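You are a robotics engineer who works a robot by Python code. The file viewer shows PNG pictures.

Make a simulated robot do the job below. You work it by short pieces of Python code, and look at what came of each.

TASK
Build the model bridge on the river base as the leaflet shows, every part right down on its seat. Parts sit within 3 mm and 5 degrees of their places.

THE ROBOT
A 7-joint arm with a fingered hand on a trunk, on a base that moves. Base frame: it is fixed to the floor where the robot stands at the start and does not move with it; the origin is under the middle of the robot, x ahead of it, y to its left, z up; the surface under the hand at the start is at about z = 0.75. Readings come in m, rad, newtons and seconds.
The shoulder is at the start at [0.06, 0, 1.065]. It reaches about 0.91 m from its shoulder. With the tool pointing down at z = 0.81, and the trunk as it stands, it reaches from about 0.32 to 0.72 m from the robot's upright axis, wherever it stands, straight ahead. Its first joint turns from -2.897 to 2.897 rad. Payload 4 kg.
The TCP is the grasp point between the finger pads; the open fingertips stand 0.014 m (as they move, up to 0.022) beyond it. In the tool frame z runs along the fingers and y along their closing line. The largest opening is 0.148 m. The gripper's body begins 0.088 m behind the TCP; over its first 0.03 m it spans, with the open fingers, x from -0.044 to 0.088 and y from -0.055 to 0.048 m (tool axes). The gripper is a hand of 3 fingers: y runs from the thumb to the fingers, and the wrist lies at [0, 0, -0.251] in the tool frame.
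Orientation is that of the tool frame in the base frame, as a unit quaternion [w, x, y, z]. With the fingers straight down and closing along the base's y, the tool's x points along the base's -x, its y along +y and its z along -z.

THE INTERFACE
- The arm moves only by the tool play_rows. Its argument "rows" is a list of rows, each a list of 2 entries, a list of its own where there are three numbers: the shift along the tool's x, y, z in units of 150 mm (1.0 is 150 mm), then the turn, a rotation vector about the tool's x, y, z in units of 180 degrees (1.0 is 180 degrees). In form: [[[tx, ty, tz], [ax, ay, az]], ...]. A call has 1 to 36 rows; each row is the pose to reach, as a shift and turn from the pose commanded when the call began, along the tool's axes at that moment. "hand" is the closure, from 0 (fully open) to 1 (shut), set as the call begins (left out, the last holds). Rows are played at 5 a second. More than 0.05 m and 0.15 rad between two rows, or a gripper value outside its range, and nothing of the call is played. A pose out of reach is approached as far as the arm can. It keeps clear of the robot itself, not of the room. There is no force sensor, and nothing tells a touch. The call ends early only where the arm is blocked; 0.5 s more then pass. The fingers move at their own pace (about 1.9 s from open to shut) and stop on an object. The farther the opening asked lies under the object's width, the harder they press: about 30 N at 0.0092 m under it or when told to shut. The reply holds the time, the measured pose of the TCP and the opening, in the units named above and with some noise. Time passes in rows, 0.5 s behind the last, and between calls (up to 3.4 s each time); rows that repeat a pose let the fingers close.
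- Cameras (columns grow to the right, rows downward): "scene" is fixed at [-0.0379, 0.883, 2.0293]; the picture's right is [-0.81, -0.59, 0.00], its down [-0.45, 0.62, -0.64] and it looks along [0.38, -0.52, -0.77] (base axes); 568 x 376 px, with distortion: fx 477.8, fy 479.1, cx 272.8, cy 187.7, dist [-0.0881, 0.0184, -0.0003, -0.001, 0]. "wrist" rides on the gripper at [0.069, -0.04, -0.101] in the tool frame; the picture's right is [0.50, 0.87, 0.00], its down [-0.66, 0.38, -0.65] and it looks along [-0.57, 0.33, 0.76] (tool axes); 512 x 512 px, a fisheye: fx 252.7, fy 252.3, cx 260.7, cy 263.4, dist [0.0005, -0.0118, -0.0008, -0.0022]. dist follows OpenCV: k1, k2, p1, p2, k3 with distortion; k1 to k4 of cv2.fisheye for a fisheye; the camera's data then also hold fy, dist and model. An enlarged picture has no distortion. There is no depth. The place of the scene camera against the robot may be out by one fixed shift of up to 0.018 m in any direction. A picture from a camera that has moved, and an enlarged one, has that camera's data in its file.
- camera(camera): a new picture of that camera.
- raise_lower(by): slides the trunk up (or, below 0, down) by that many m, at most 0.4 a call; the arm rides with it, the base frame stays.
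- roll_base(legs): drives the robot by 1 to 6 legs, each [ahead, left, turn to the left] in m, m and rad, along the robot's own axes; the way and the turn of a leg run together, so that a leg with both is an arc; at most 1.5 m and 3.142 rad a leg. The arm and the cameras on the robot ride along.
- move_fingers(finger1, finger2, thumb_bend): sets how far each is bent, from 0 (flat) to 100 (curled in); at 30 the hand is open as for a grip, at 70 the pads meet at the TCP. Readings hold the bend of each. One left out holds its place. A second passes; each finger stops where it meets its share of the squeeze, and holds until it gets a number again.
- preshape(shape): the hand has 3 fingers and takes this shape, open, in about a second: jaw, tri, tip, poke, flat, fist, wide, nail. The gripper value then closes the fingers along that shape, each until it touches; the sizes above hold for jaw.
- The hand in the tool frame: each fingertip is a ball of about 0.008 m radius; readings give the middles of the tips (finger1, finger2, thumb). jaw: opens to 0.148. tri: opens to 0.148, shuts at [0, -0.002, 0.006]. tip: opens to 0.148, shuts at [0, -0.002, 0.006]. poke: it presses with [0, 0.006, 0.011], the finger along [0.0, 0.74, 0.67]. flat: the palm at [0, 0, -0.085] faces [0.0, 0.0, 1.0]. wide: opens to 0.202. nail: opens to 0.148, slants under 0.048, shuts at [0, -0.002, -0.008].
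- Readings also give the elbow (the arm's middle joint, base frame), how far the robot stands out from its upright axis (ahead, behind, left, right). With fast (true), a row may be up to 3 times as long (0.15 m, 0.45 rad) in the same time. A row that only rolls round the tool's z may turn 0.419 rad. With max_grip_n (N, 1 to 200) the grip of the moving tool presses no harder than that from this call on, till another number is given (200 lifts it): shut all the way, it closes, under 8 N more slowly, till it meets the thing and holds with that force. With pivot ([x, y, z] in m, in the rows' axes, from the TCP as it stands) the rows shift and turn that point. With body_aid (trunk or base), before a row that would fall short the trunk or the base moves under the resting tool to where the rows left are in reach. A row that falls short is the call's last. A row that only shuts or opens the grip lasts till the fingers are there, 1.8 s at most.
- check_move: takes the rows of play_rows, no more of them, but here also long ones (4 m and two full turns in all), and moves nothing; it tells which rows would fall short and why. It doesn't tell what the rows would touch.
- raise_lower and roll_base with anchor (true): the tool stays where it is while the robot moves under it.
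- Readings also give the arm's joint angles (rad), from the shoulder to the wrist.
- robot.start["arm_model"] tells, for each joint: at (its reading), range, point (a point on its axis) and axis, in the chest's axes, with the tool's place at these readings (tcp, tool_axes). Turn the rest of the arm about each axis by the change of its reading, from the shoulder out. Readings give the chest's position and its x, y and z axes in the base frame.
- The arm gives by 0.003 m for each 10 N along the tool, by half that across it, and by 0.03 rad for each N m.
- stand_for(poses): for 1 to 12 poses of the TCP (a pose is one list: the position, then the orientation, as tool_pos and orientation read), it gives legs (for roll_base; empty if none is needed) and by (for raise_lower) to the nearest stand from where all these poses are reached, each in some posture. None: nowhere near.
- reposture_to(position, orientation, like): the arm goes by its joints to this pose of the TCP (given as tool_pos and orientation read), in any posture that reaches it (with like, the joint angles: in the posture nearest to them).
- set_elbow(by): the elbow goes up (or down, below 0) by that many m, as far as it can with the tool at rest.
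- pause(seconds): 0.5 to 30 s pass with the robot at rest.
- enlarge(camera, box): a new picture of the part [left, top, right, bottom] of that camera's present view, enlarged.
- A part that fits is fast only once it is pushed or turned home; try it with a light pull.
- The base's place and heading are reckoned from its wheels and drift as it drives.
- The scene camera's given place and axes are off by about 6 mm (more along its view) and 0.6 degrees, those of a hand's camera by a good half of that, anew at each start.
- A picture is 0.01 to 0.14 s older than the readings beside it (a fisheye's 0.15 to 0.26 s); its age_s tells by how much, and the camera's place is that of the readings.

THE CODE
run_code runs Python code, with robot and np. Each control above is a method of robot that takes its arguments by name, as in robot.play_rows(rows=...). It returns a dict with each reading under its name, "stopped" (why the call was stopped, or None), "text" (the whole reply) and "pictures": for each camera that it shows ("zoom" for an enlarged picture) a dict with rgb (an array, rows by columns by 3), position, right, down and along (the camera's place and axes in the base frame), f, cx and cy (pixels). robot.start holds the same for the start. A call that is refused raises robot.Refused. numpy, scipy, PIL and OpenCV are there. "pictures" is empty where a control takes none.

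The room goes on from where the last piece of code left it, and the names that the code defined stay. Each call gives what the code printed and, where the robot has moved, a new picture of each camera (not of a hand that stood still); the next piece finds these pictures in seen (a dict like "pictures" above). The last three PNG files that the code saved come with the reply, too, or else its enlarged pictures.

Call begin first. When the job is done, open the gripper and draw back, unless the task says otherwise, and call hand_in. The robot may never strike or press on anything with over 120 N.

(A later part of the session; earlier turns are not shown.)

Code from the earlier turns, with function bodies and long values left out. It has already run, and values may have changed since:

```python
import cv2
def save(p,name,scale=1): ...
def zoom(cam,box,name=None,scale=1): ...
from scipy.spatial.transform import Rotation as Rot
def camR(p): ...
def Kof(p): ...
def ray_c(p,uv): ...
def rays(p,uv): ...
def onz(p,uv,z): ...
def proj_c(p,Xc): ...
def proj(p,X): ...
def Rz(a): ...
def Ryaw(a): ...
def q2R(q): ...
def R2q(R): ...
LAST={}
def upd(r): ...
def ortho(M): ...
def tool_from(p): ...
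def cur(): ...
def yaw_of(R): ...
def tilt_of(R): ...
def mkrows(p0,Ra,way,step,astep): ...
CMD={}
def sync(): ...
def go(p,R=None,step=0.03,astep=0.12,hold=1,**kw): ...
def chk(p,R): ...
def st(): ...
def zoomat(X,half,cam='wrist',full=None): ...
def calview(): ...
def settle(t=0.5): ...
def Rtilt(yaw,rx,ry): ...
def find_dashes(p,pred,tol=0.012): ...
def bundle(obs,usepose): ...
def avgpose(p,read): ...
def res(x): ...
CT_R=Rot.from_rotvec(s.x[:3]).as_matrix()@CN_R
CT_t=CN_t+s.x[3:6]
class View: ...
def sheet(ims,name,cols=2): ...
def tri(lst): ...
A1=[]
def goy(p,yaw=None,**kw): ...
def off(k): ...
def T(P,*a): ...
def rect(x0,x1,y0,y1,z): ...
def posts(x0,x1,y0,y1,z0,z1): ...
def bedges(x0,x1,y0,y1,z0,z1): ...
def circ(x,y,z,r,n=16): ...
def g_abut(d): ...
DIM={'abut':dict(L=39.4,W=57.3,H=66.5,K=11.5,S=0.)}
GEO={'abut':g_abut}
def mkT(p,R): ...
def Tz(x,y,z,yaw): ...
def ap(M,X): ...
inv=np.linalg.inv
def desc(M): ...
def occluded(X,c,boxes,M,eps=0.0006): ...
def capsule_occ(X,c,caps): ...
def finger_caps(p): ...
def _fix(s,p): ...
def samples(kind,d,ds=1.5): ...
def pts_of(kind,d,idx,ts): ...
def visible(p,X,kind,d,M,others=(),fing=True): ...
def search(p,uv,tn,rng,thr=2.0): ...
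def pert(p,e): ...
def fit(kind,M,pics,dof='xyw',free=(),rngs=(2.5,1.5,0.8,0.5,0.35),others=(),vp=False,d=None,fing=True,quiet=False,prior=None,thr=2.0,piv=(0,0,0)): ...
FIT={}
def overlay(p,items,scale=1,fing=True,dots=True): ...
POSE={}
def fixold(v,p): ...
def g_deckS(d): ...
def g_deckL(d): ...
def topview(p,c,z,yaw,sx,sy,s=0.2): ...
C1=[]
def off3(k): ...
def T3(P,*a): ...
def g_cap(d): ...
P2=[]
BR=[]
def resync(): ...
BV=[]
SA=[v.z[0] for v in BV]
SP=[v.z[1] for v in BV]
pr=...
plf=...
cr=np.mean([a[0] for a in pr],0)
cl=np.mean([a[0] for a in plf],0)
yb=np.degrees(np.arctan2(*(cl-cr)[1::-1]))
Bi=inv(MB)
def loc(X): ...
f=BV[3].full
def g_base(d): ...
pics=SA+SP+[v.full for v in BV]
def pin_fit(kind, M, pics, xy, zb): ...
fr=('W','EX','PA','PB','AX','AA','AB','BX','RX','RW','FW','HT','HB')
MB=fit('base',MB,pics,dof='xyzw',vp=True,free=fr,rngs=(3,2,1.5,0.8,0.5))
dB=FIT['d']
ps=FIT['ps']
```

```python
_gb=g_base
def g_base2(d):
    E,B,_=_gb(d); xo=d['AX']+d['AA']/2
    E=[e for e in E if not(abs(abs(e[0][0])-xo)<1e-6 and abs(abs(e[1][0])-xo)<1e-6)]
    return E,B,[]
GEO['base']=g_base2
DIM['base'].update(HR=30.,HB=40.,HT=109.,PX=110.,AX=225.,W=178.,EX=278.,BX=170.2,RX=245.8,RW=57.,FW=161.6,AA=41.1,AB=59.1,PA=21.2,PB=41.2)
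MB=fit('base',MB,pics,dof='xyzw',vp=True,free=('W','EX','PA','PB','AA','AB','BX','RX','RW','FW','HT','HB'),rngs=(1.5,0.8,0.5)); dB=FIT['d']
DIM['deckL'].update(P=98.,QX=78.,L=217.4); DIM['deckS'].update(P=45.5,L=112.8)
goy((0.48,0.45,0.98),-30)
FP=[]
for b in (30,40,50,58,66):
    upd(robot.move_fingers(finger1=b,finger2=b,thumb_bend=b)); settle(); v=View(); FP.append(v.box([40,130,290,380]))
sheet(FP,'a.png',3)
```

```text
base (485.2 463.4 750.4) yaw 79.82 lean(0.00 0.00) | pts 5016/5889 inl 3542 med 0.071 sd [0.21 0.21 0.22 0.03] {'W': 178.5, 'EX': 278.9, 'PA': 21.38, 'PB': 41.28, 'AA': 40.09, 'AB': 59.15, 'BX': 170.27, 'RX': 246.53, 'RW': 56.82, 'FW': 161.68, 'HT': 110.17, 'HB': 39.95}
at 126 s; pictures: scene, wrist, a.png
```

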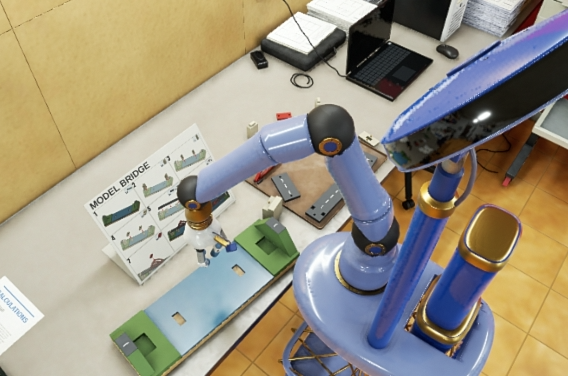

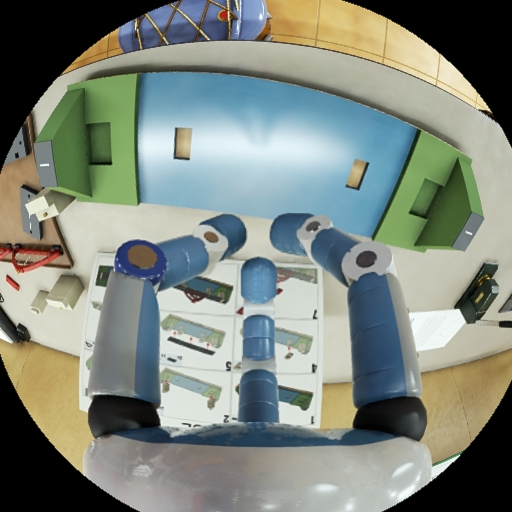

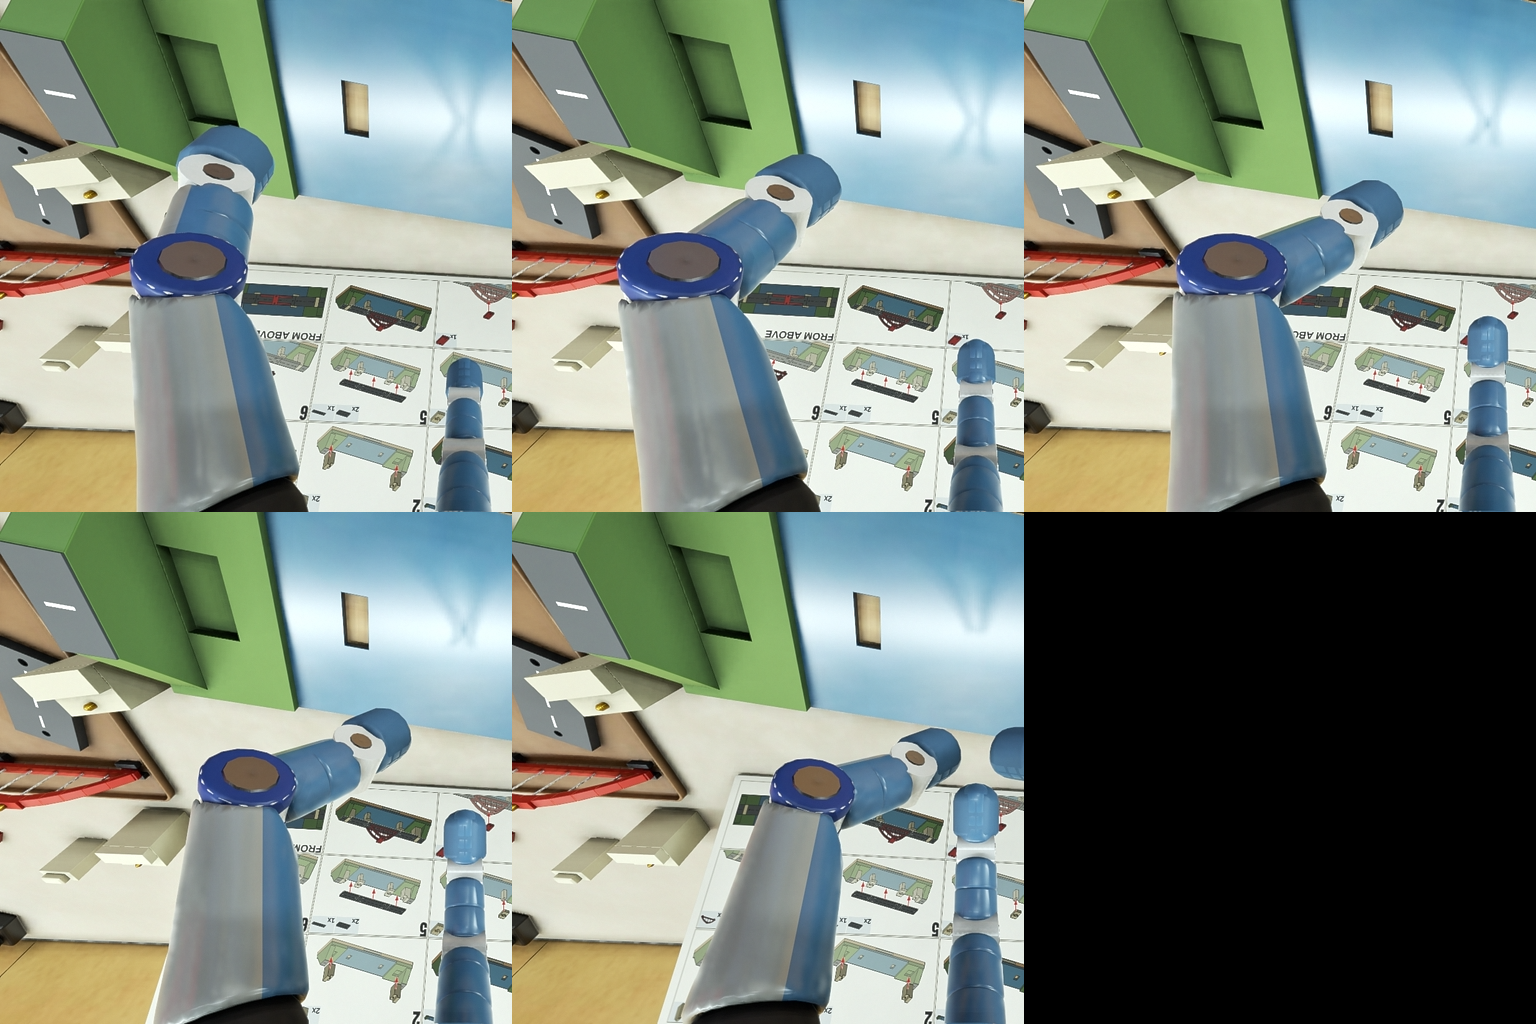

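```python
DIM['base'].update(W=178.4,EX=278.7,AX=225.5,AA=41.1,AB=59.15,PA=21.3,PB=41.25,BX=170.27,RX=246.5,RW=56.8,FW=161.7,HT=110.1)
MB=fit('base',MB,pics,dof='xyzw',vp=True,rngs=(1,0.5))
K=[]
for k,(a,b) in enumerate([((219,171),(192,261)),((780,192),(688,261)),((1351,216),(1233,259)),((360,741),(251,772)),((915,758),(818,779))]):
    p=FP[k]; o=[]
    for uv,x in ((a,0.0085),(b,0.0105)):
        d=CT_R@ray_c(p,np.array(uv)-off3(k))[0]; t=(x-CT_t[0])/d[0]; o.append(CT_t+t*d)
    K.append((-p['tips'][2][1],-o[0][1],o[0][2],-o[1][1],o[1][2])); print(np.array(K[-1])*1000, np.linalg.norm(o[0][1:]-o[1][1:]))
def g_pier(d):
    l,w,h=d['L']/2,d['W']/2,d['H']; a,b=d['A']/2,d['B']/2
    E=bedges(-l,l,-w,w,0,h)+rect(-a,a,-b,b,h)+posts(-a,a,-b,b,h,h+d['T'])
    return E,[(-l,l,-w,w,0,h),(-a,a,-b,b,h,h+d['T']),(-a+1,a-1,-b+1,b-1,h,h+d['T']+2)],[]
GEO['pier']=g_pier; DIM['pier']=dict(L=20.,W=40.,H=63.,A=11.8,B=23.6,T=7.)
def g_brace(d):
    l,w,h=d['L']/2,d['W']/2,d['H']
    return bedges(-l,l,-w,w,0,h)+circ(0,-d['P'],h,d['R'])+circ(0,d['P'],h,d['R']),[(-l,l,-w,w,0,h)],[]
GEO['brace']=g_brace; DIM['brace']=dict(L=29.,W=57.5,H=8.,P=21.,R=3.53)
M=fit('pier',Tz(0.6625,-0.3965,0.7505,36.5),P2,dof='xyzw',vp=True,rngs=(4,2.5,1.5,0.8))
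POSE['pier2']=fit('pier',M,P2,dof='xyzw',vp=True,free=('H','A','B','W'),rngs=(1.5,0.8,0.5,0.35)); ims=[overlay(p,[('pier',POSE['pier2'],FIT['d'])]) for p in FIT['ps']]
POSE['brace']=fit('brace',Tz(0.7561,-0.3003,0.7515,-46.2),BR,dof='xyzw',vp=True,free=('H','L','W','R'),rngs=(1.5,0.8,0.5,0.35)); ims+=[overlay(p,[('brace',POSE['brace'],FIT['d'])]) for p in FIT['ps']]
sheet(ims,'a.png',3)
```

```text
base (485.1 463.3 750.4) yaw 79.81 lean(0.00 0.00) | pts 5034/5893 inl 3472 med 0.079 sd [0.21 0.21 0.2  0.03] {}
[ 82.      78.4004 -16.571   65.8638 -49.4621] 0.0351993619240691
[ 63.2     66.4286 -16.433   67.7851 -50.7074] 0.03430123726067405
[ 44.4     50.5908 -15.6686  63.9724 -47.5804] 0.03460389669273663
[ 32.5     40.8458 -14.9958  57.9455 -43.9777] 0.033650466785164646
[ 16.1     26.9268 -14.0655  47.9136 -40.1308] 0.033464048348208264
pier (662.0 -396.9 748.6) yaw 36.89 lean(0.00 0.00) | pts 672/672 inl 550 med 0.034 sd [0.29 0.32 0.33 0.07] {}
pier (661.8 -396.4 749.5) yaw 36.95 lean(0.00 0.00) | pts 670/674 inl 604 med 0.030 sd [0.28 0.32 0.38 0.05] {'H': 62.57, 'A': 12.06, 'B': 23.36, 'W': 39.83}
brace (756.3 -300.3 749.6) yaw -46.28 lean(0.00 0.00) | pts 605/605 inl 533 med 0.033 sd [0.34 0.3  0.41 0.05] {'H': 9.6, 'L': 29.79, 'W': 57.8, 'R': 3.6}
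at 126 s; pictures: a.png
```

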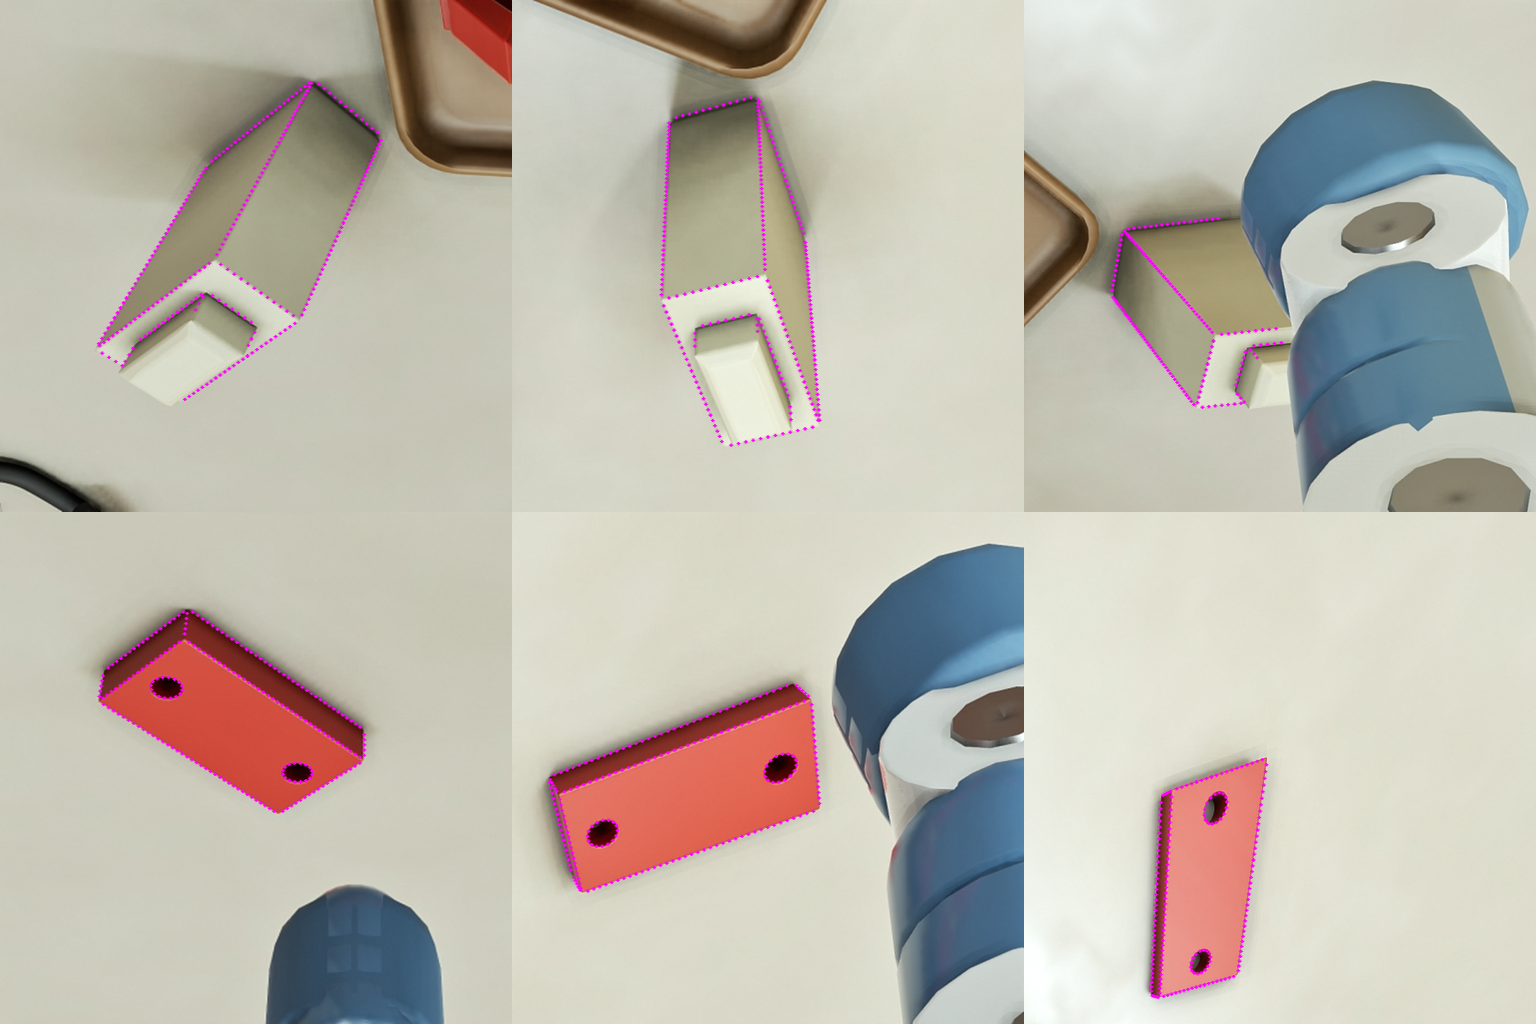

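```python
DIM['pier']=dict(L=20.,W=40.,H=63.,A=12.,B=23.5,T=7.); DIM['brace']=dict(L=30.,W=58.,H=10.,P=21.,R=3.55)
KK=np.array(K)[::-1]
def finger_caps(p):
    if 'tips' not in p: return []
    M=mkT(p['tp'],p['tR']); caps=[]
    for t,u in zip(p['tips'],([.866,.5],[-.866,.5],[0,-1])):
        t=np.array(t); u=np.array(u); r=t[:2]@u
        f=lambda j: np.interp(r,np.r_[0.006,KK[:,0]],np.r_[KK[0,j]+(KK[0,j]-KK[1,j])*0.6,KK[:,j]])
        k1=np.r_[u*f(1),f(2)]; k2=np.r_[u*f(3),f(4)]; k3=np.r_[u*0.034,-0.095]
        for a,b,rr in((t,k1,.0108),(k1,k2,.0115),(k2,k3,.0135)): caps.append((ap(M,a),ap(M,b),rr))
    return caps
def bend(r_mm): return float(30+(82.2-r_mm)/1.84)
def fingers(rf=None,rt=None):
    kw={}
    if rf is not None: kw.update(finger1=bend(rf),finger2=bend(rf))
    if rt is not None: kw.update(thumb_bend=bend(rt))
    r=upd(robot.move_fingers(**kw)); print('tips mm',(np.array(r['fingertips'])*1000).round(1).tolist(),r['bend']); return r
def wrap(a): return (a+180)%360-180
def yawM(M): return np.degrees(np.arctan2(M[1,0],M[0,0]))
def Gm(x,y,z,g): return mkT(np.array([x,y,z])/1000,Ryaw(g))
def center(kind,M):
    b=np.array(GEO[kind](DIM[kind])[1][0]).reshape(3,2); return ap(M,b.mean(1)/1000)
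def look(kind,M,rad=0.055,dof='xyzw',rngs=(3,2,1,0.5,0.35),v=None,others=(),c=None,quiet=False):
    if v is None: settle(); v=View()
    p=v.zoom(center(kind,M) if c is None else c,rad=rad)
    Mn=fit(kind,M,[p],dof=dof,rngs=rngs,others=others,quiet=quiet)
    return Mn,v,p
def to_rel(v,Tw,extra=(0,0,0),**kw):
    """bring the tool, measured in view v, to Tw (+extra in world), by a relative step of the command"""
    dp=Tw[:3,3]+np.array(extra)-v.p; dy=wrap(yaw_of(Tw[:3,:3])-yaw_of(v.R))
    print('step mm',(dp*1000).round(2),'dyaw %.2f'%dy)
    return goy(CMD['p']+dp,CMD['yaw']+dy,**kw)
G=Gm(6.5,-31,65,180)
Tw=POSE['abut1']@G; print(Tw[:3,3],yaw_of(Tw[:3,:3]))
fingers(12,76)
goy((0.50,0.25,0.97),-120)
goy(Tw[:3,3]+[0,-0.003,0.065],-173.7); 
M,v,p=look('abut',POSE['abut1'],rngs=(6,4,2,1,0.5,0.35)); st(); POSE['abut1']=M
sheet([overlay(p,[('abut',M)],2)],'a.png',1)
```

```text
[0.5197 0.0913 0.8165] -173.68917420516183
tips mm [[10.0, 5.9, 6.1], [-10.3, 5.7, 5.7], [-0.6, -79.4, 5.9]] [68.0, 68.0, 35.0]
abut (511.4 120.9 751.8) yaw 6.47 lean(0.00 0.00) | pts 285/331 inl 201 med 0.076 sd [0.04 0.02 0.07 0.06] {}
tool [0.5201 0.0856 0.8809] yaw -173.69 tilt 0.17 err mm [ 0.37 -2.64 -0.56] rot [-0.17  0.01  0.01] read [0.5196, 0.0858, 0.8814] q [-0.021, 0.522, -0.428, 2.059, 0.354, 0.63, 0.812] w 0.0715 [68.0, 68.0, 34.0]
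at 133 s; pictures: scene, wrist, a.png
```

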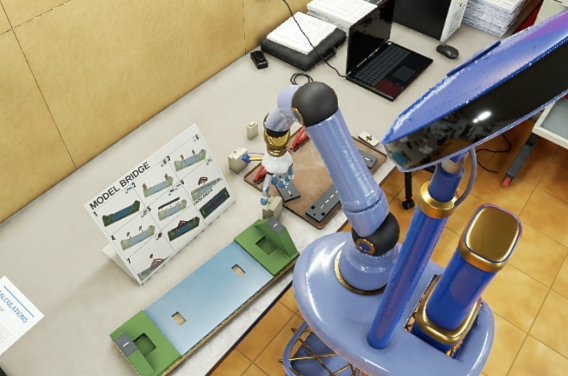

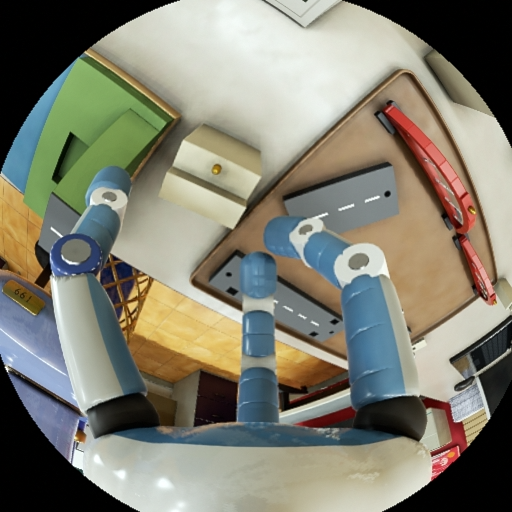

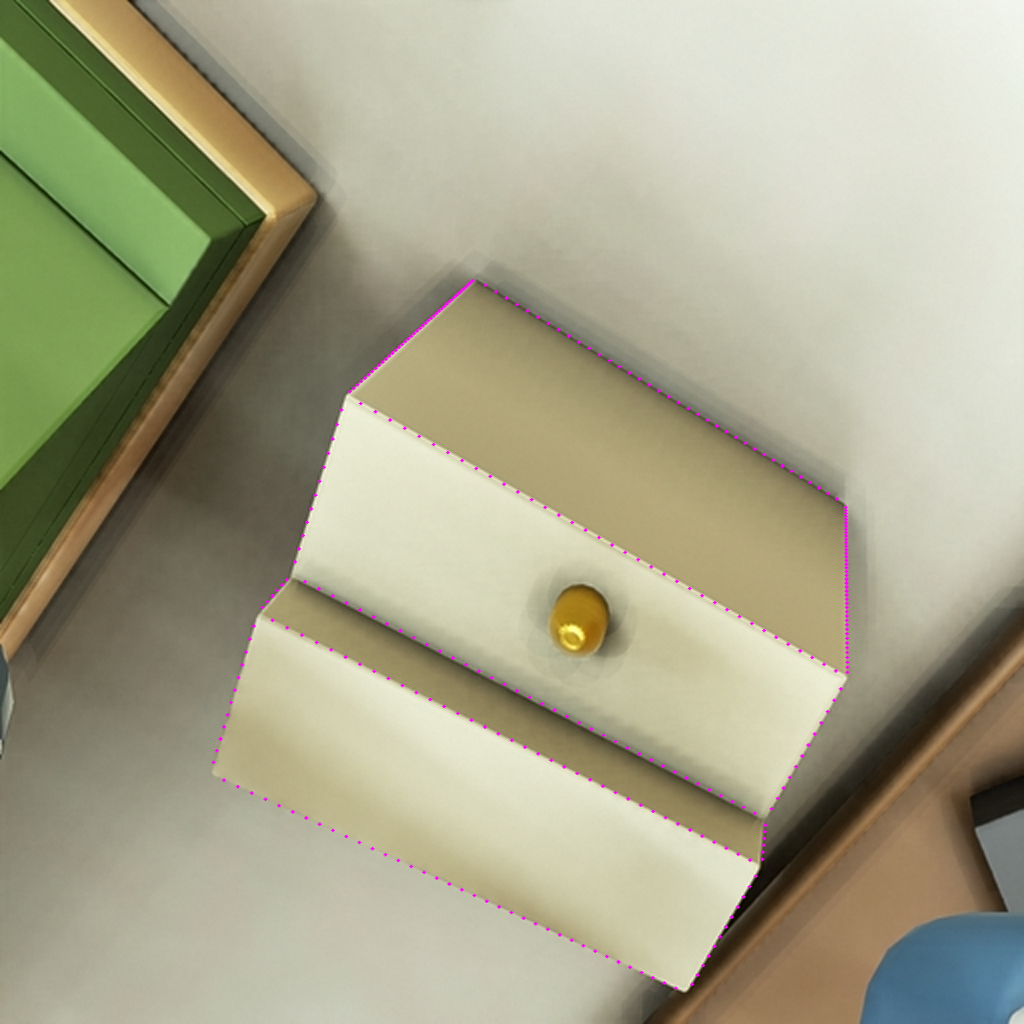

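```python
Mref=POSE['abut1'].copy()
def vis_tool(kind,Mref,**kw):
    v=View(); M,v,p=look(kind,Mref,dof='xyzuvw',v=v,quiet=True,rngs=(2,1,0.5,0.35),**kw)
    return Mref@inv(M)@mkT(v.p,v.R),v
def rep(tag):
    Tt,v=vis_tool('abut',Mref); print(tag,'t',LAST['clock'],'vis-cmd',((Tt[:3,3]-CMD['p'])*1000).round(2),np.degrees(Rot.from_matrix(Tt[:3,:3]@CMD['R'].T).as_rotvec()).round(2),'read-cmd',((v.p-CMD['p'])*1000).round(2),LAST['joint angles'])
rep('0')
for i in range(3): settle(1.0); rep('p')
for d in [(0,0.001,0),(0,0.001,0),(0,0.0005,0),(0,-0.0005,0),(0,-0.0005,0),(0.0005,0,0),(0.0005,0,0),(-0.0005,0,0),(0,0,-0.005),(0,0,-0.005)]:
    goy(CMD['p']+np.array(d)); settle(); rep(str(d))
print(LAST['fingertips'])
```

```text
0 t 133.3 vis-cmd [ 0.42 -2.5  -0.18] [-0.21  0.18 -0.01] read-cmd [ 0.11 -2.56 -0.33] [-0.021, 0.522, -0.428, 2.059, 0.354, 0.63, 0.812]
p t 134.3 vis-cmd [ 0.41 -2.37 -0.16] [-0.21  0.19  0.02] read-cmd [ 0.17 -2.57 -0.33] [-0.021, 0.522, -0.428, 2.059, 0.354, 0.63, 0.812]
p t 135.3 vis-cmd [ 0.41 -2.39 -0.17] [-0.21  0.18  0.03] read-cmd [ 0.11 -2.56 -0.33] [-0.021, 0.522, -0.428, 2.059, 0.354, 0.63, 0.812]
p t 136.3 vis-cmd [ 0.41 -2.38 -0.16] [-0.21  0.18  0.02] read-cmd [ 0.17 -2.56 -0.33] [-0.021, 0.522, -0.428, 2.059, 0.354, 0.63, 0.812]
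(0, 0.001, 0) t 137.4 vis-cmd [ 0.25 -1.   -0.51] [-0.29  0.2   0.06] read-cmd [-0.4  -0.61 -0.86] [-0.026, 0.522, -0.426, 2.063, 0.354, 0.627, 0.815]
(0, 0.001, 0) t 138.4 vis-cmd [ 0.5  -0.66  0.19] [-0.24  0.21  0.03] read-cmd [-0.22 -1.02  0.12] [-0.03, 0.518, -0.428, 2.063, 0.354, 0.628, 0.82]
(0, 0.0005, 0) t 139.4 vis-cmd [ 0.5  -1.15  0.2 ] [-0.25  0.21  0.03] read-cmd [-0.27 -1.52  0.12] [-0.03, 0.518, -0.428, 2.063, 0.354, 0.628, 0.82]
(0, -0.0005, 0) t 140.4 vis-cmd [ 0.61 -0.65  1.05] [-0.25  0.22  0.06] read-cmd [-1.03 -1.41  0.69] [-0.031, 0.517, -0.429, 2.063, 0.353, 0.63, 0.822]
(0, -0.0005, 0) t 141.4 vis-cmd [ 0.59 -0.16  1.05] [-0.25  0.22  0.06] read-cmd [-1.03 -0.91  0.69] [-0.031, 0.517, -0.429, 2.063, 0.353, 0.63, 0.822]
(0.0005, 0, 0) t 142.4 vis-cmd [ 0.1  -0.15  1.05] [-0.25  0.22  0.06] read-cmd [-1.53 -0.91  0.69] [-0.031, 0.517, -0.429, 2.063, 0.353, 0.63, 0.822]
(0.0005, 0, 0) t 143.5 vis-cmd [ 0.25 -0.99  0.48] [-0.23  0.22  0.01] read-cmd [-0.77 -1.2   0.56] [-0.028, 0.52, -0.428, 2.059, 0.353, 0.63, 0.82]
(-0.0005, 0, 0) t 145.0 vis-cmd [-0.08 -0.43 -0.05] [-0.25  0.2   0.06] read-cmd [-1.9  -0.98 -0.14] [-0.03, 0.52, -0.428, 2.063, 0.354, 0.628, 0.82]
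(0, 0, -0.005) t 146.1 vis-cmd [ 0.7  -1.06  0.59] [-0.28  0.21  0.06] read-cmd [-0.04 -0.37  0.6 ] [-0.045, 0.536, -0.447, 2.061, 0.384, 0.623, 0.792]
(0, 0, -0.005) t 147.2 vis-cmd [ 0.87 -0.79  0.8 ] [-0.23  0.23  0.04] read-cmd [-0.58 -0.84  0.32] [-0.04, 0.546, -0.44, 2.063, 0.393, 0.613, 0.787]
[[0.01, 0.0059, 0.0061], [-0.0103, 0.0057, 0.0057], [0.0001, -0.0805, 0.0058]]
at 147 s; pictures: scene, wrist, 348_zoom.png, 352_zoom.png, 356_zoom.png
```

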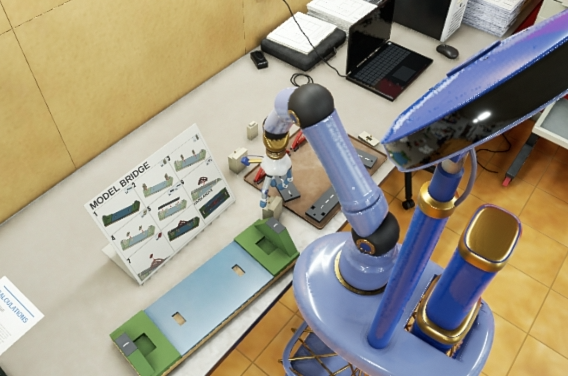

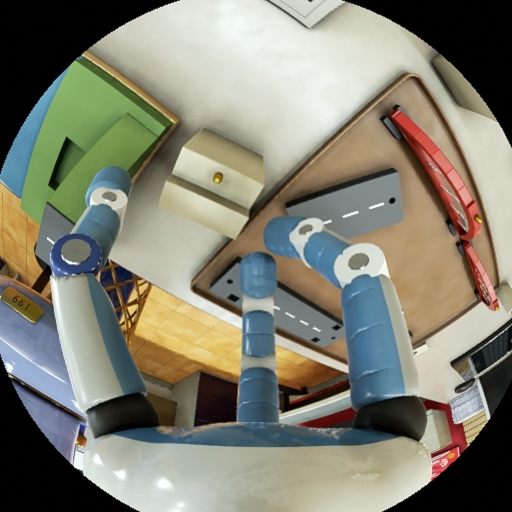

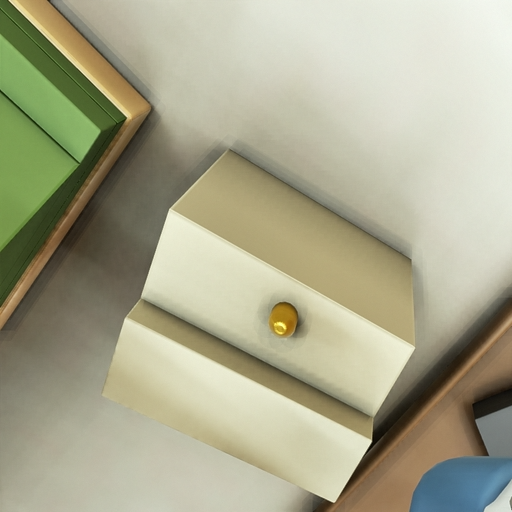

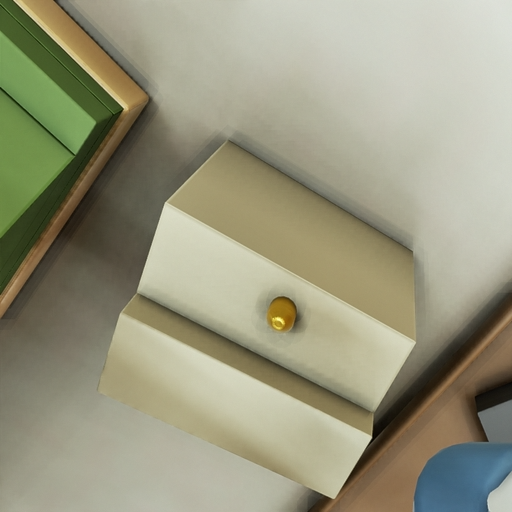

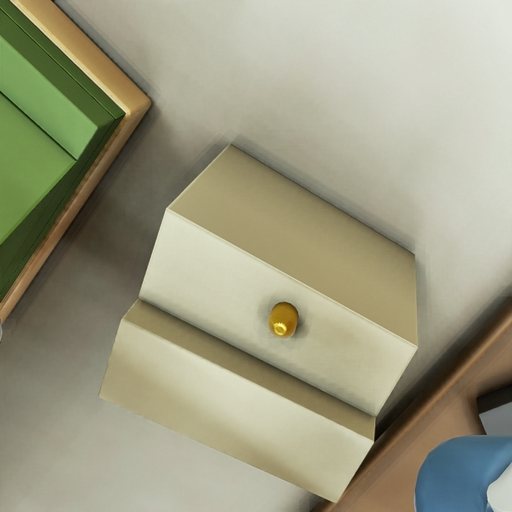

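```python
def rel(M,v): 
    Tl=inv(M)@mkT(v.p,v.R); return Tl
def show_rel(M,v,G):
    Tl=rel(M,v); print('tool in part frame',(Tl[:3,3]*1000).round(2),'want',(G[:3,3]*1000).round(2),'rot err',np.degrees(Rot.from_matrix(Tl[:3,:3]@G[:3,:3].T).as_rotvec()).round(2))
M,v,p=look('abut',POSE['abut1'])
G3=Gm(6.5,-34,65,180)
to_rel(v,M@G3,(0,0,0.028),step=0.015)
M,v,p=look('abut',M); show_rel(M,v,G3)
to_rel(v,M@G3,step=0.008)
M,v,p=look('abut',M); show_rel(M,v,G3); st()
sheet([overlay(p,[('abut',M)],2)],'a.png',1)
zoom('scene',[245,175,305,235],'b.png',1)
```

```text
abut (510.3 121.0 751.5) yaw 6.43 lean(0.00 0.00) | pts 293/331 inl 184 med 0.075 sd [0.04 0.02 0.06 0.06] {}
step mm [  0.93  -1.04 -27.38] dyaw 0.12
abut (510.9 121.3 751.3) yaw 6.46 lean(0.00 0.00) | pts 300/331 inl 193 med 0.050 sd [0.04 0.02 0.05 0.06] {}
tool in part frame [  6.52 -33.67  92.08] want [  6.5 -34.   65. ] rot err [-0.14  0.09 -0.17]
step mm [  0.02  -0.33 -27.08] dyaw 0.17
abut (510.5 120.6 751.7) yaw 6.42 lean(0.00 0.00) | pts 286/330 inl 202 med 0.046 sd [0.03 0.02 0.04 0.07] {}
tool in part frame [  5.79 -34.02  65.06] want [  6.5 -34.   65. ] rot err [-0.16  0.05 -0.11]
tool [0.5201 0.0876 0.8161] yaw -173.61 tilt 0.21 err mm [-1.11 -0.82 -0.91] rot [-0.2   0.06 -0.19] read [0.5201, 0.0873, 0.8173] q [0.038, 0.675, -0.349, 2.059, 0.475, 0.483, 0.714] w 0.0715 [68.0, 68.0, 34.0]
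at 151 s; pictures: scene, wrist, a.png, b.png
```

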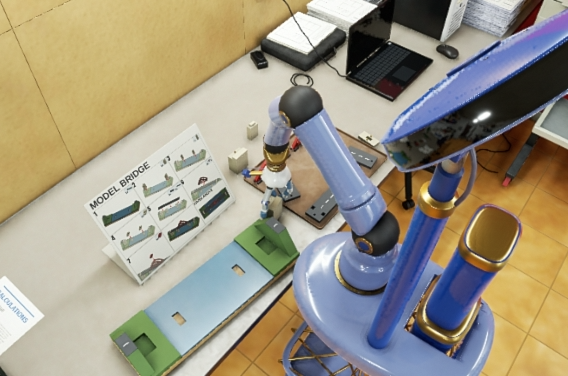

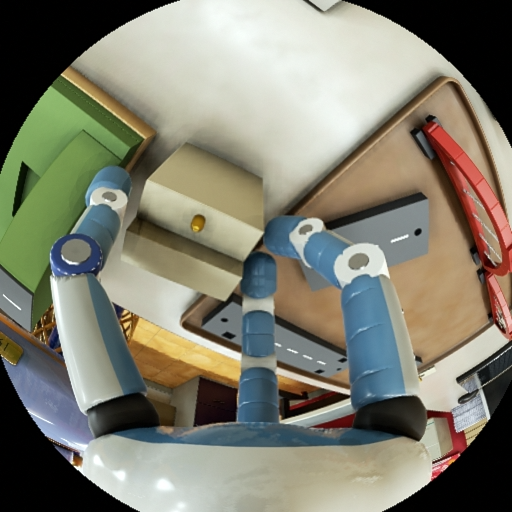

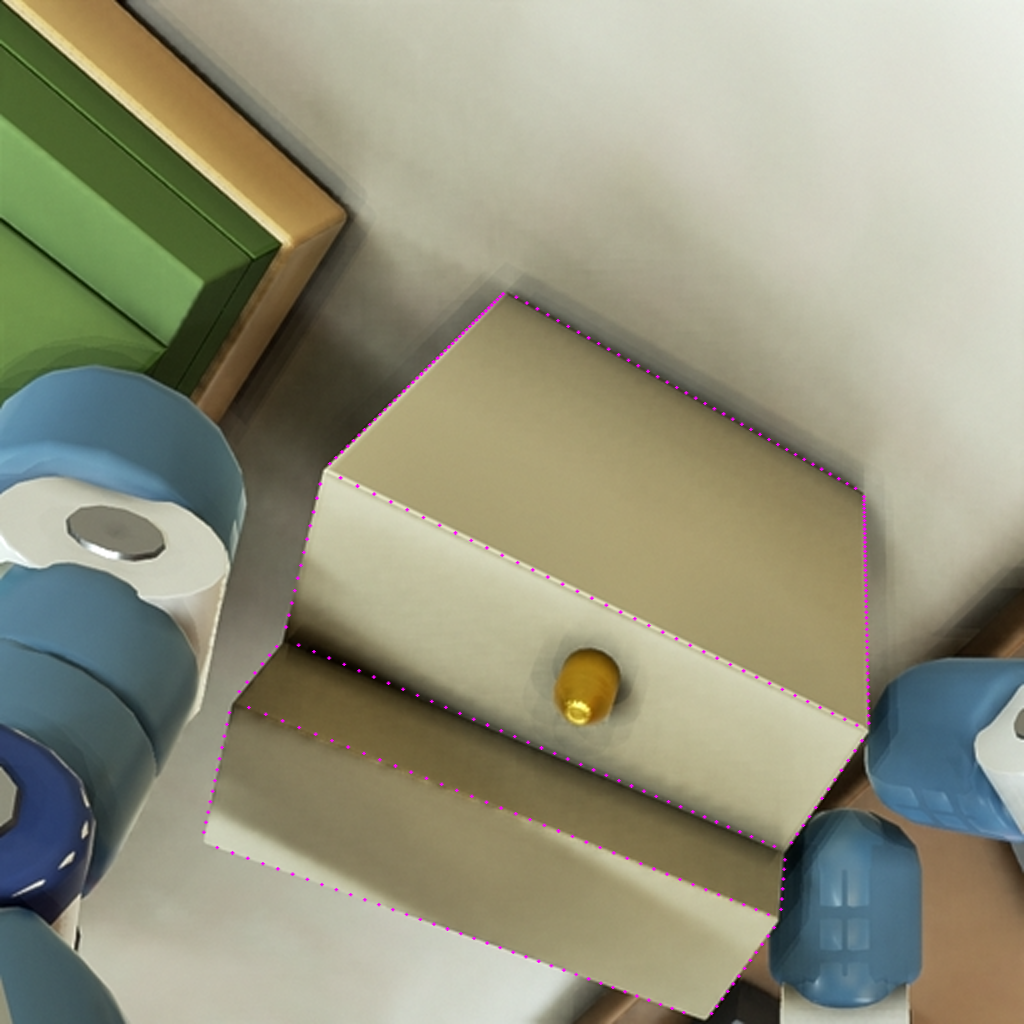

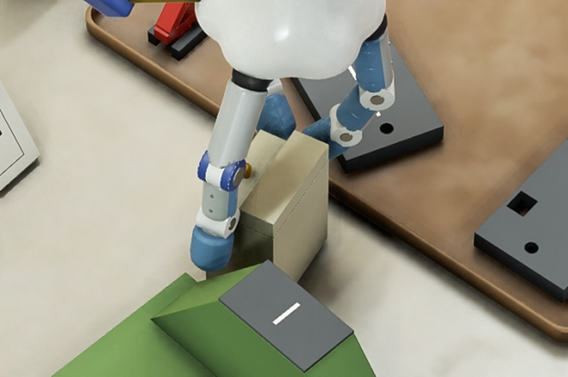

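```python
to_rel(v,M@Gm(6.0,-31.5,65,180),max_grip_n=15)
M,v,p=look('abut',M); show_rel(M,v,G)
r=upd(robot.move_fingers(thumb_bend=55)); print(r['text'])
settle(); print(LAST['fingertips'],LAST['bend'],LAST['width'])
M,v,p=look('abut',M,dof='xyzuvw'); show_rel(M,v,G)
sheet([overlay(p,[('abut',M)],2)],'a.png',1)
```

```text
step mm [-0.07  2.53 -0.06] dyaw 0.11
abut (510.1 120.6 751.6) yaw 6.73 lean(0.00 0.00) | pts 295/321 inl 217 med 0.062 sd [0.04 0.02 0.04 0.06] {}
tool in part frame [  5.75 -31.74  66.01] want [  6.5 -31.   65. ] rot err [-0.14  0.05  0.21]
clock: 153.0
tool_pos: [0.5196, 0.0901, 0.8181]
orientation: [0.001, 0.998, 0.06, -0.001]
width: 0.0544
shape: fingers
bend: [67.0, 66.0, 52.0]
fingertips: [[0.0101, 0.0105, 0.0057], [-0.0103, 0.0099, 0.0061], [0.0001, -0.0571, 0.0108]]
joint angles: [0.033, 0.672, -0.349, 2.063, 0.471, 0.483, 0.714]
elbow: [0.3776, 0.1979, 1.3399]
trunk travel left (down, up): [-0.533, 0.057]
robot x, y, heading: [0.081, 0.2169, -0.003]
stands out: [0.529, 0.339, 0.328, 0.328]
chest position: [0.0802, 0.22, 1.0972]
chest axes: [[1.0, -0.003, 0.0], [0.003, 1.0, -0.0001], [0.0, 0.0001, 1.0]]
[[0.01, 0.0099, 0.0066], [-0.0103, 0.0099, 0.0061], [0.0001, -0.0571, 0.0108]] [67.0, 67.0, 52.0] 0.0542
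abut (509.2 120.3 752.8) yaw 7.55 lean(0.63 -0.84) | pts 171/287 inl 128 med 0.078 sd [0.06 0.13 0.1  0.15 0.05 0.13] {}
tool in part frame [  5.55 -30.39  65.81] want [  6.5 -31.   65. ] rot err [-1.04 -0.45 -0.66]
at 154 s; pictures: scene, wrist, a.png
```

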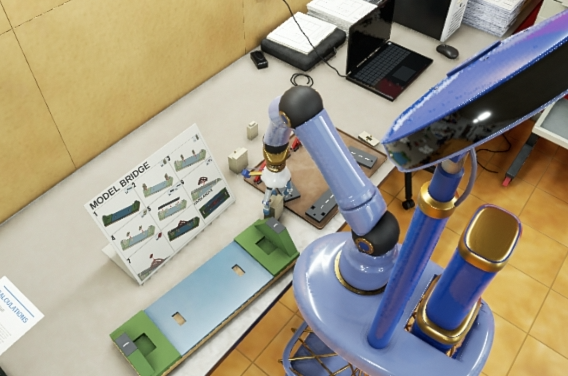

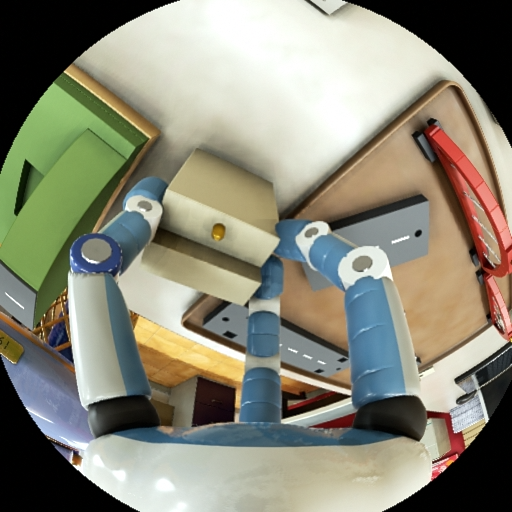

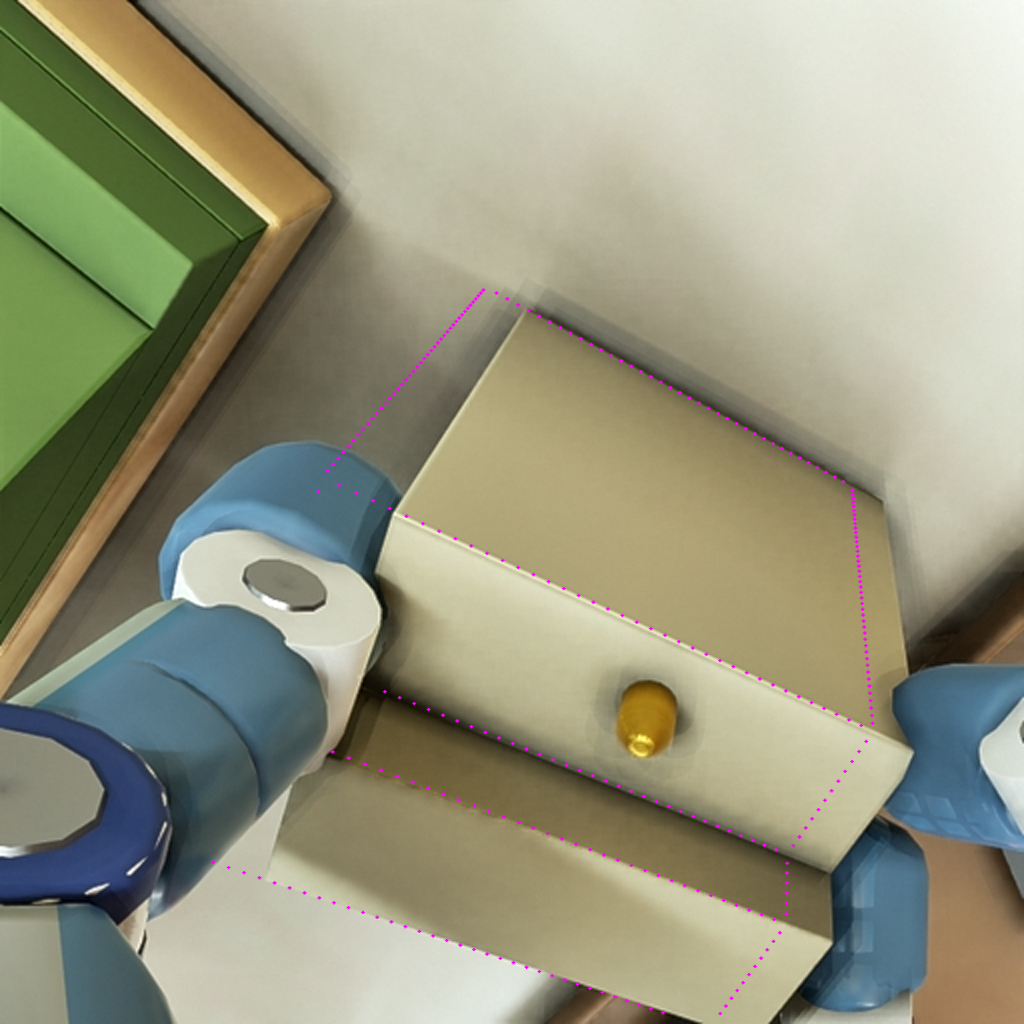

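```python
def gradmap(p):
    I=cv2.GaussianBlur(p['rgb'].astype(np.float32),(0,0),1.5)
    return cv2.Sobel(I,cv2.CV_32F,1,0)/8,cv2.Sobel(I,cv2.CV_32F,0,1)/8
def coarse(kind,M,p,rx=8,ry=8,rw=0,rz=0,stp=0.5,sw=1.0,others=()):
    gx,gy=gradmap(p); d=DIM[kind]; idx,ts=samples(kind,d,2.5); Xl,Tl=pts_of(kind,d,idx,ts)
    v=visible(p,ap(M,Xl),kind,d,M,others); Xl,Tl=Xl[v],Tl[v]; best=(-1,None)
    H,W=gx.shape[:2]
    dx,dy,dz=np.meshgrid(np.arange(-rx,rx+1e-6,stp),np.arange(-ry,ry+1e-6,stp),np.arange(-rz,rz+1e-6,1.0)); D=np.c_[dx.ravel(),dy.ravel(),dz.ravel()]/1000
    for w in np.arange(-rw,rw+1e-6,sw):
        Mw=mkT(M[:3,3],Rz(w)@M[:3,:3]); X=ap(Mw,Xl)
        t=proj(p,X+Tl@Mw[:3,:3].T*1e-4)-proj(p,X); t/=np.linalg.norm(t,axis=1)[:,None]+1e-12
        uv=np.round(proj(p,(X[None]+D[:,None]).reshape(-1,3))).astype(int).reshape(len(D),len(X),2)
        ins=(uv[...,0]>=0)&(uv[...,0]<W)&(uv[...,1]>=0)&(uv[...,1]<H); u=np.clip(uv[...,0],0,W-1); vv=np.clip(uv[...,1],0,H-1)
        a,b=gx[vv,u],gy[vv,u]
        gn=np.linalg.norm(-a*t[None,:,1,None]+b*t[None,:,0,None],axis=2); gt=np.linalg.norm(a*t[None,:,0,None]+b*t[None,:,1,None],axis=2)
        sc=(np.sqrt(np.clip(gn-gt,0,15))*ins).mean(1); k=sc.argmax()
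        if sc[k]>best[0]: best=(sc[k],mkT(Mw[:3,3]+D[k],Mw[:3,:3]))
    return best[1]
M=coarse('abut',POSE['abut1'],p,10,10,3); print(desc(M))
M=fit('abut',M,[p],dof='xyzuvw',rngs=(3,2,1,0.5,0.35)); show_rel(M,v,G)
sheet([overlay(p,[('abut',M)],2)],'a.png',1)
zoom('scene',[245,175,305,235],'b.png',2)
```

```text
(509.9 113.4 751.8) yaw 8.47 lean(0.00 0.00)
abut (509.9 114.8 752.5) yaw 7.24 lean(0.69 -1.56) | pts 254/270 inl 190 med 0.048 sd [0.04 0.06 0.06 0.07 0.04 0.07] {}
tool in part frame [  5.77 -23.97  66.33] want [  6.5 -31.   65. ] rot err [-1.76 -0.42 -0.35]
at 154 s; pictures: a.png, b.png
```

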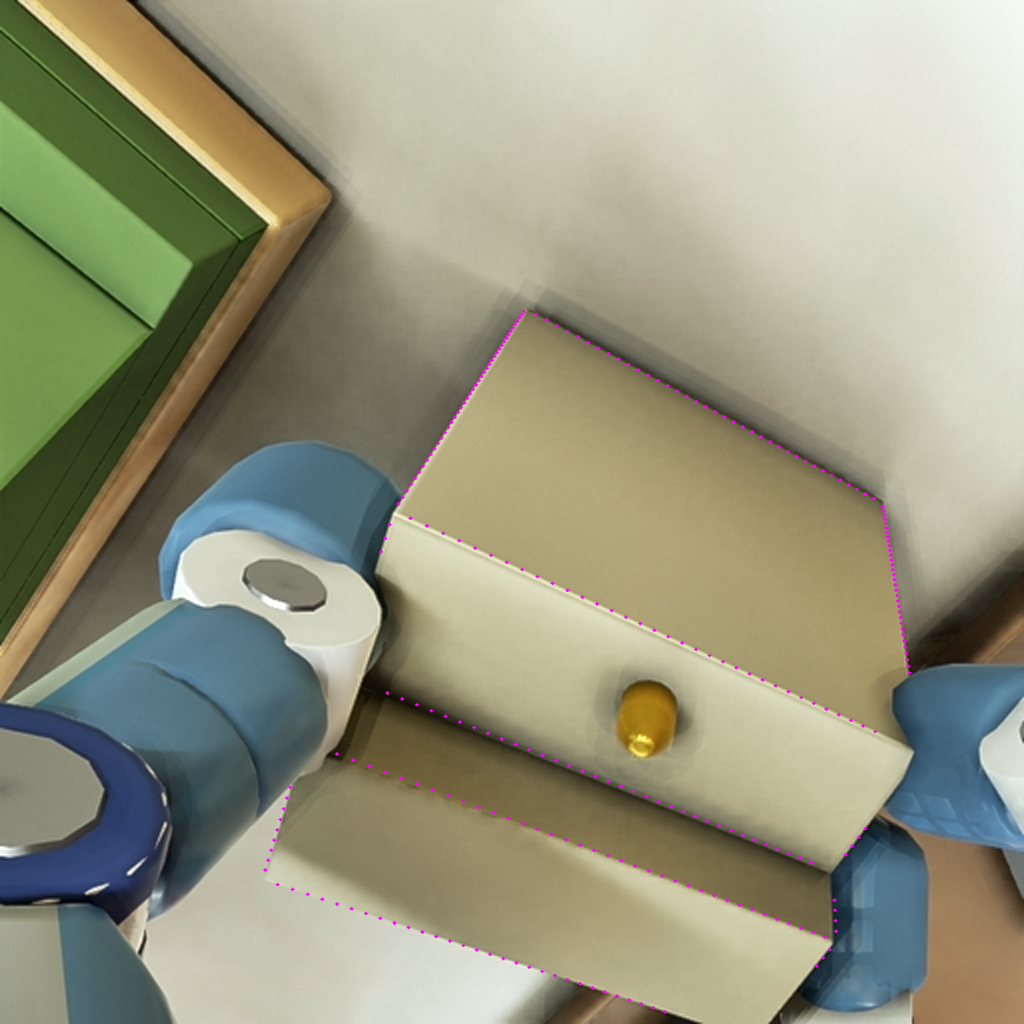

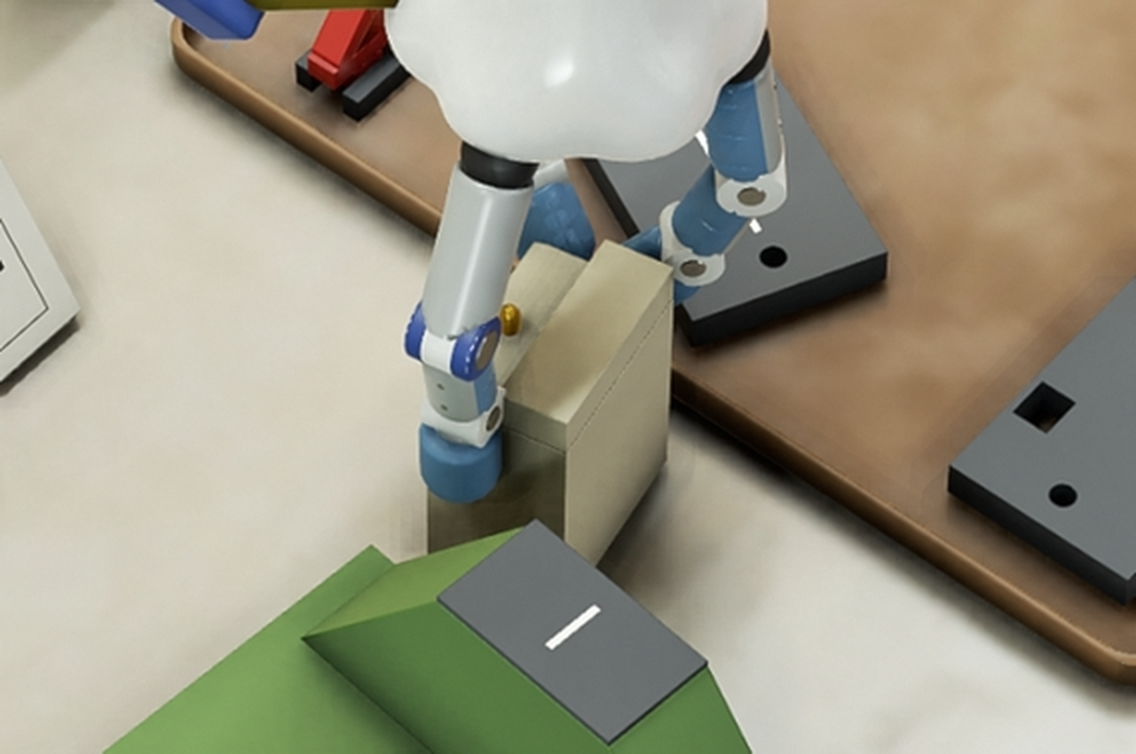

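```python
H=inv(mkT(v.p,v.R))@M   # part in tool frame
def inhand(kind,H,rad=0.055,v=None,rngs=(2,1,0.5,0.35),c=None,quiet=False,co=0):
    if v is None: settle(); v=View()
    Tt=mkT(v.p,v.R); M0=Tt@H
    p=v.zoom(center(kind,M0) if c is None else ap(M0,np.array(c)/1000),rad=rad)
    if co: M0=coarse(kind,M0,p,co,co,3)
    M=fit(kind,M0,[p],dof='xyzuvw',rngs=rngs,quiet=quiet)
    Hn=inv(Tt)@M; D=inv(H)@Hn
    if not quiet: print('  moved in hand mm',(D[:3,3]*1000).round(2),'deg',np.degrees(Rot.from_matrix(D[:3,:3]).as_rotvec()).round(2))
    return Hn,M,v,p
goy(CMD['p']+[0,0,0.02],step=0.006)
H,M,v,p=inhand('abut',H)
goy(CMD['p']+[0,0,0.11],step=0.02)
H,M,v,p=inhand('abut',H); settle(2)
H,M,v,p=inhand('abut',H); print(LAST['fingertips'])
sheet([overlay(p,[('abut',M)],2)],'a.png',1)
```

```text
abut (512.7 115.7 771.6) yaw 7.17 lean(-0.37 -1.79) | pts 260/273 inl 209 med 0.044 sd [0.04 0.05 0.06 0.05 0.05 0.07] {}
  moved in hand mm [ 1.1   0.13 -0.28] deg [ 0.19 -1.02 -0.07]
abut (510.8 113.0 881.4) yaw 7.26 lean(-0.72 -1.81) | pts 264/271 inl 199 med 0.018 sd [0.04 0.05 0.06 0.05 0.05 0.07] {}
  moved in hand mm [ 0.23  0.01 -0.18] deg [ 0.   -0.39  0.14]
abut (510.8 113.0 881.4) yaw 7.26 lean(-0.72 -1.82) | pts 264/271 inl 198 med 0.017 sd [0.04 0.05 0.06 0.05 0.05 0.07] {}
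  moved in hand mm [-0.  0. -0.] deg [0. 0. 0.]
[[0.01, 0.0099, 0.0066], [-0.0103, 0.0099, 0.0061], [0.0001, -0.0571, 0.0108]]
at 160 s; pictures: scene, wrist, a.png
```

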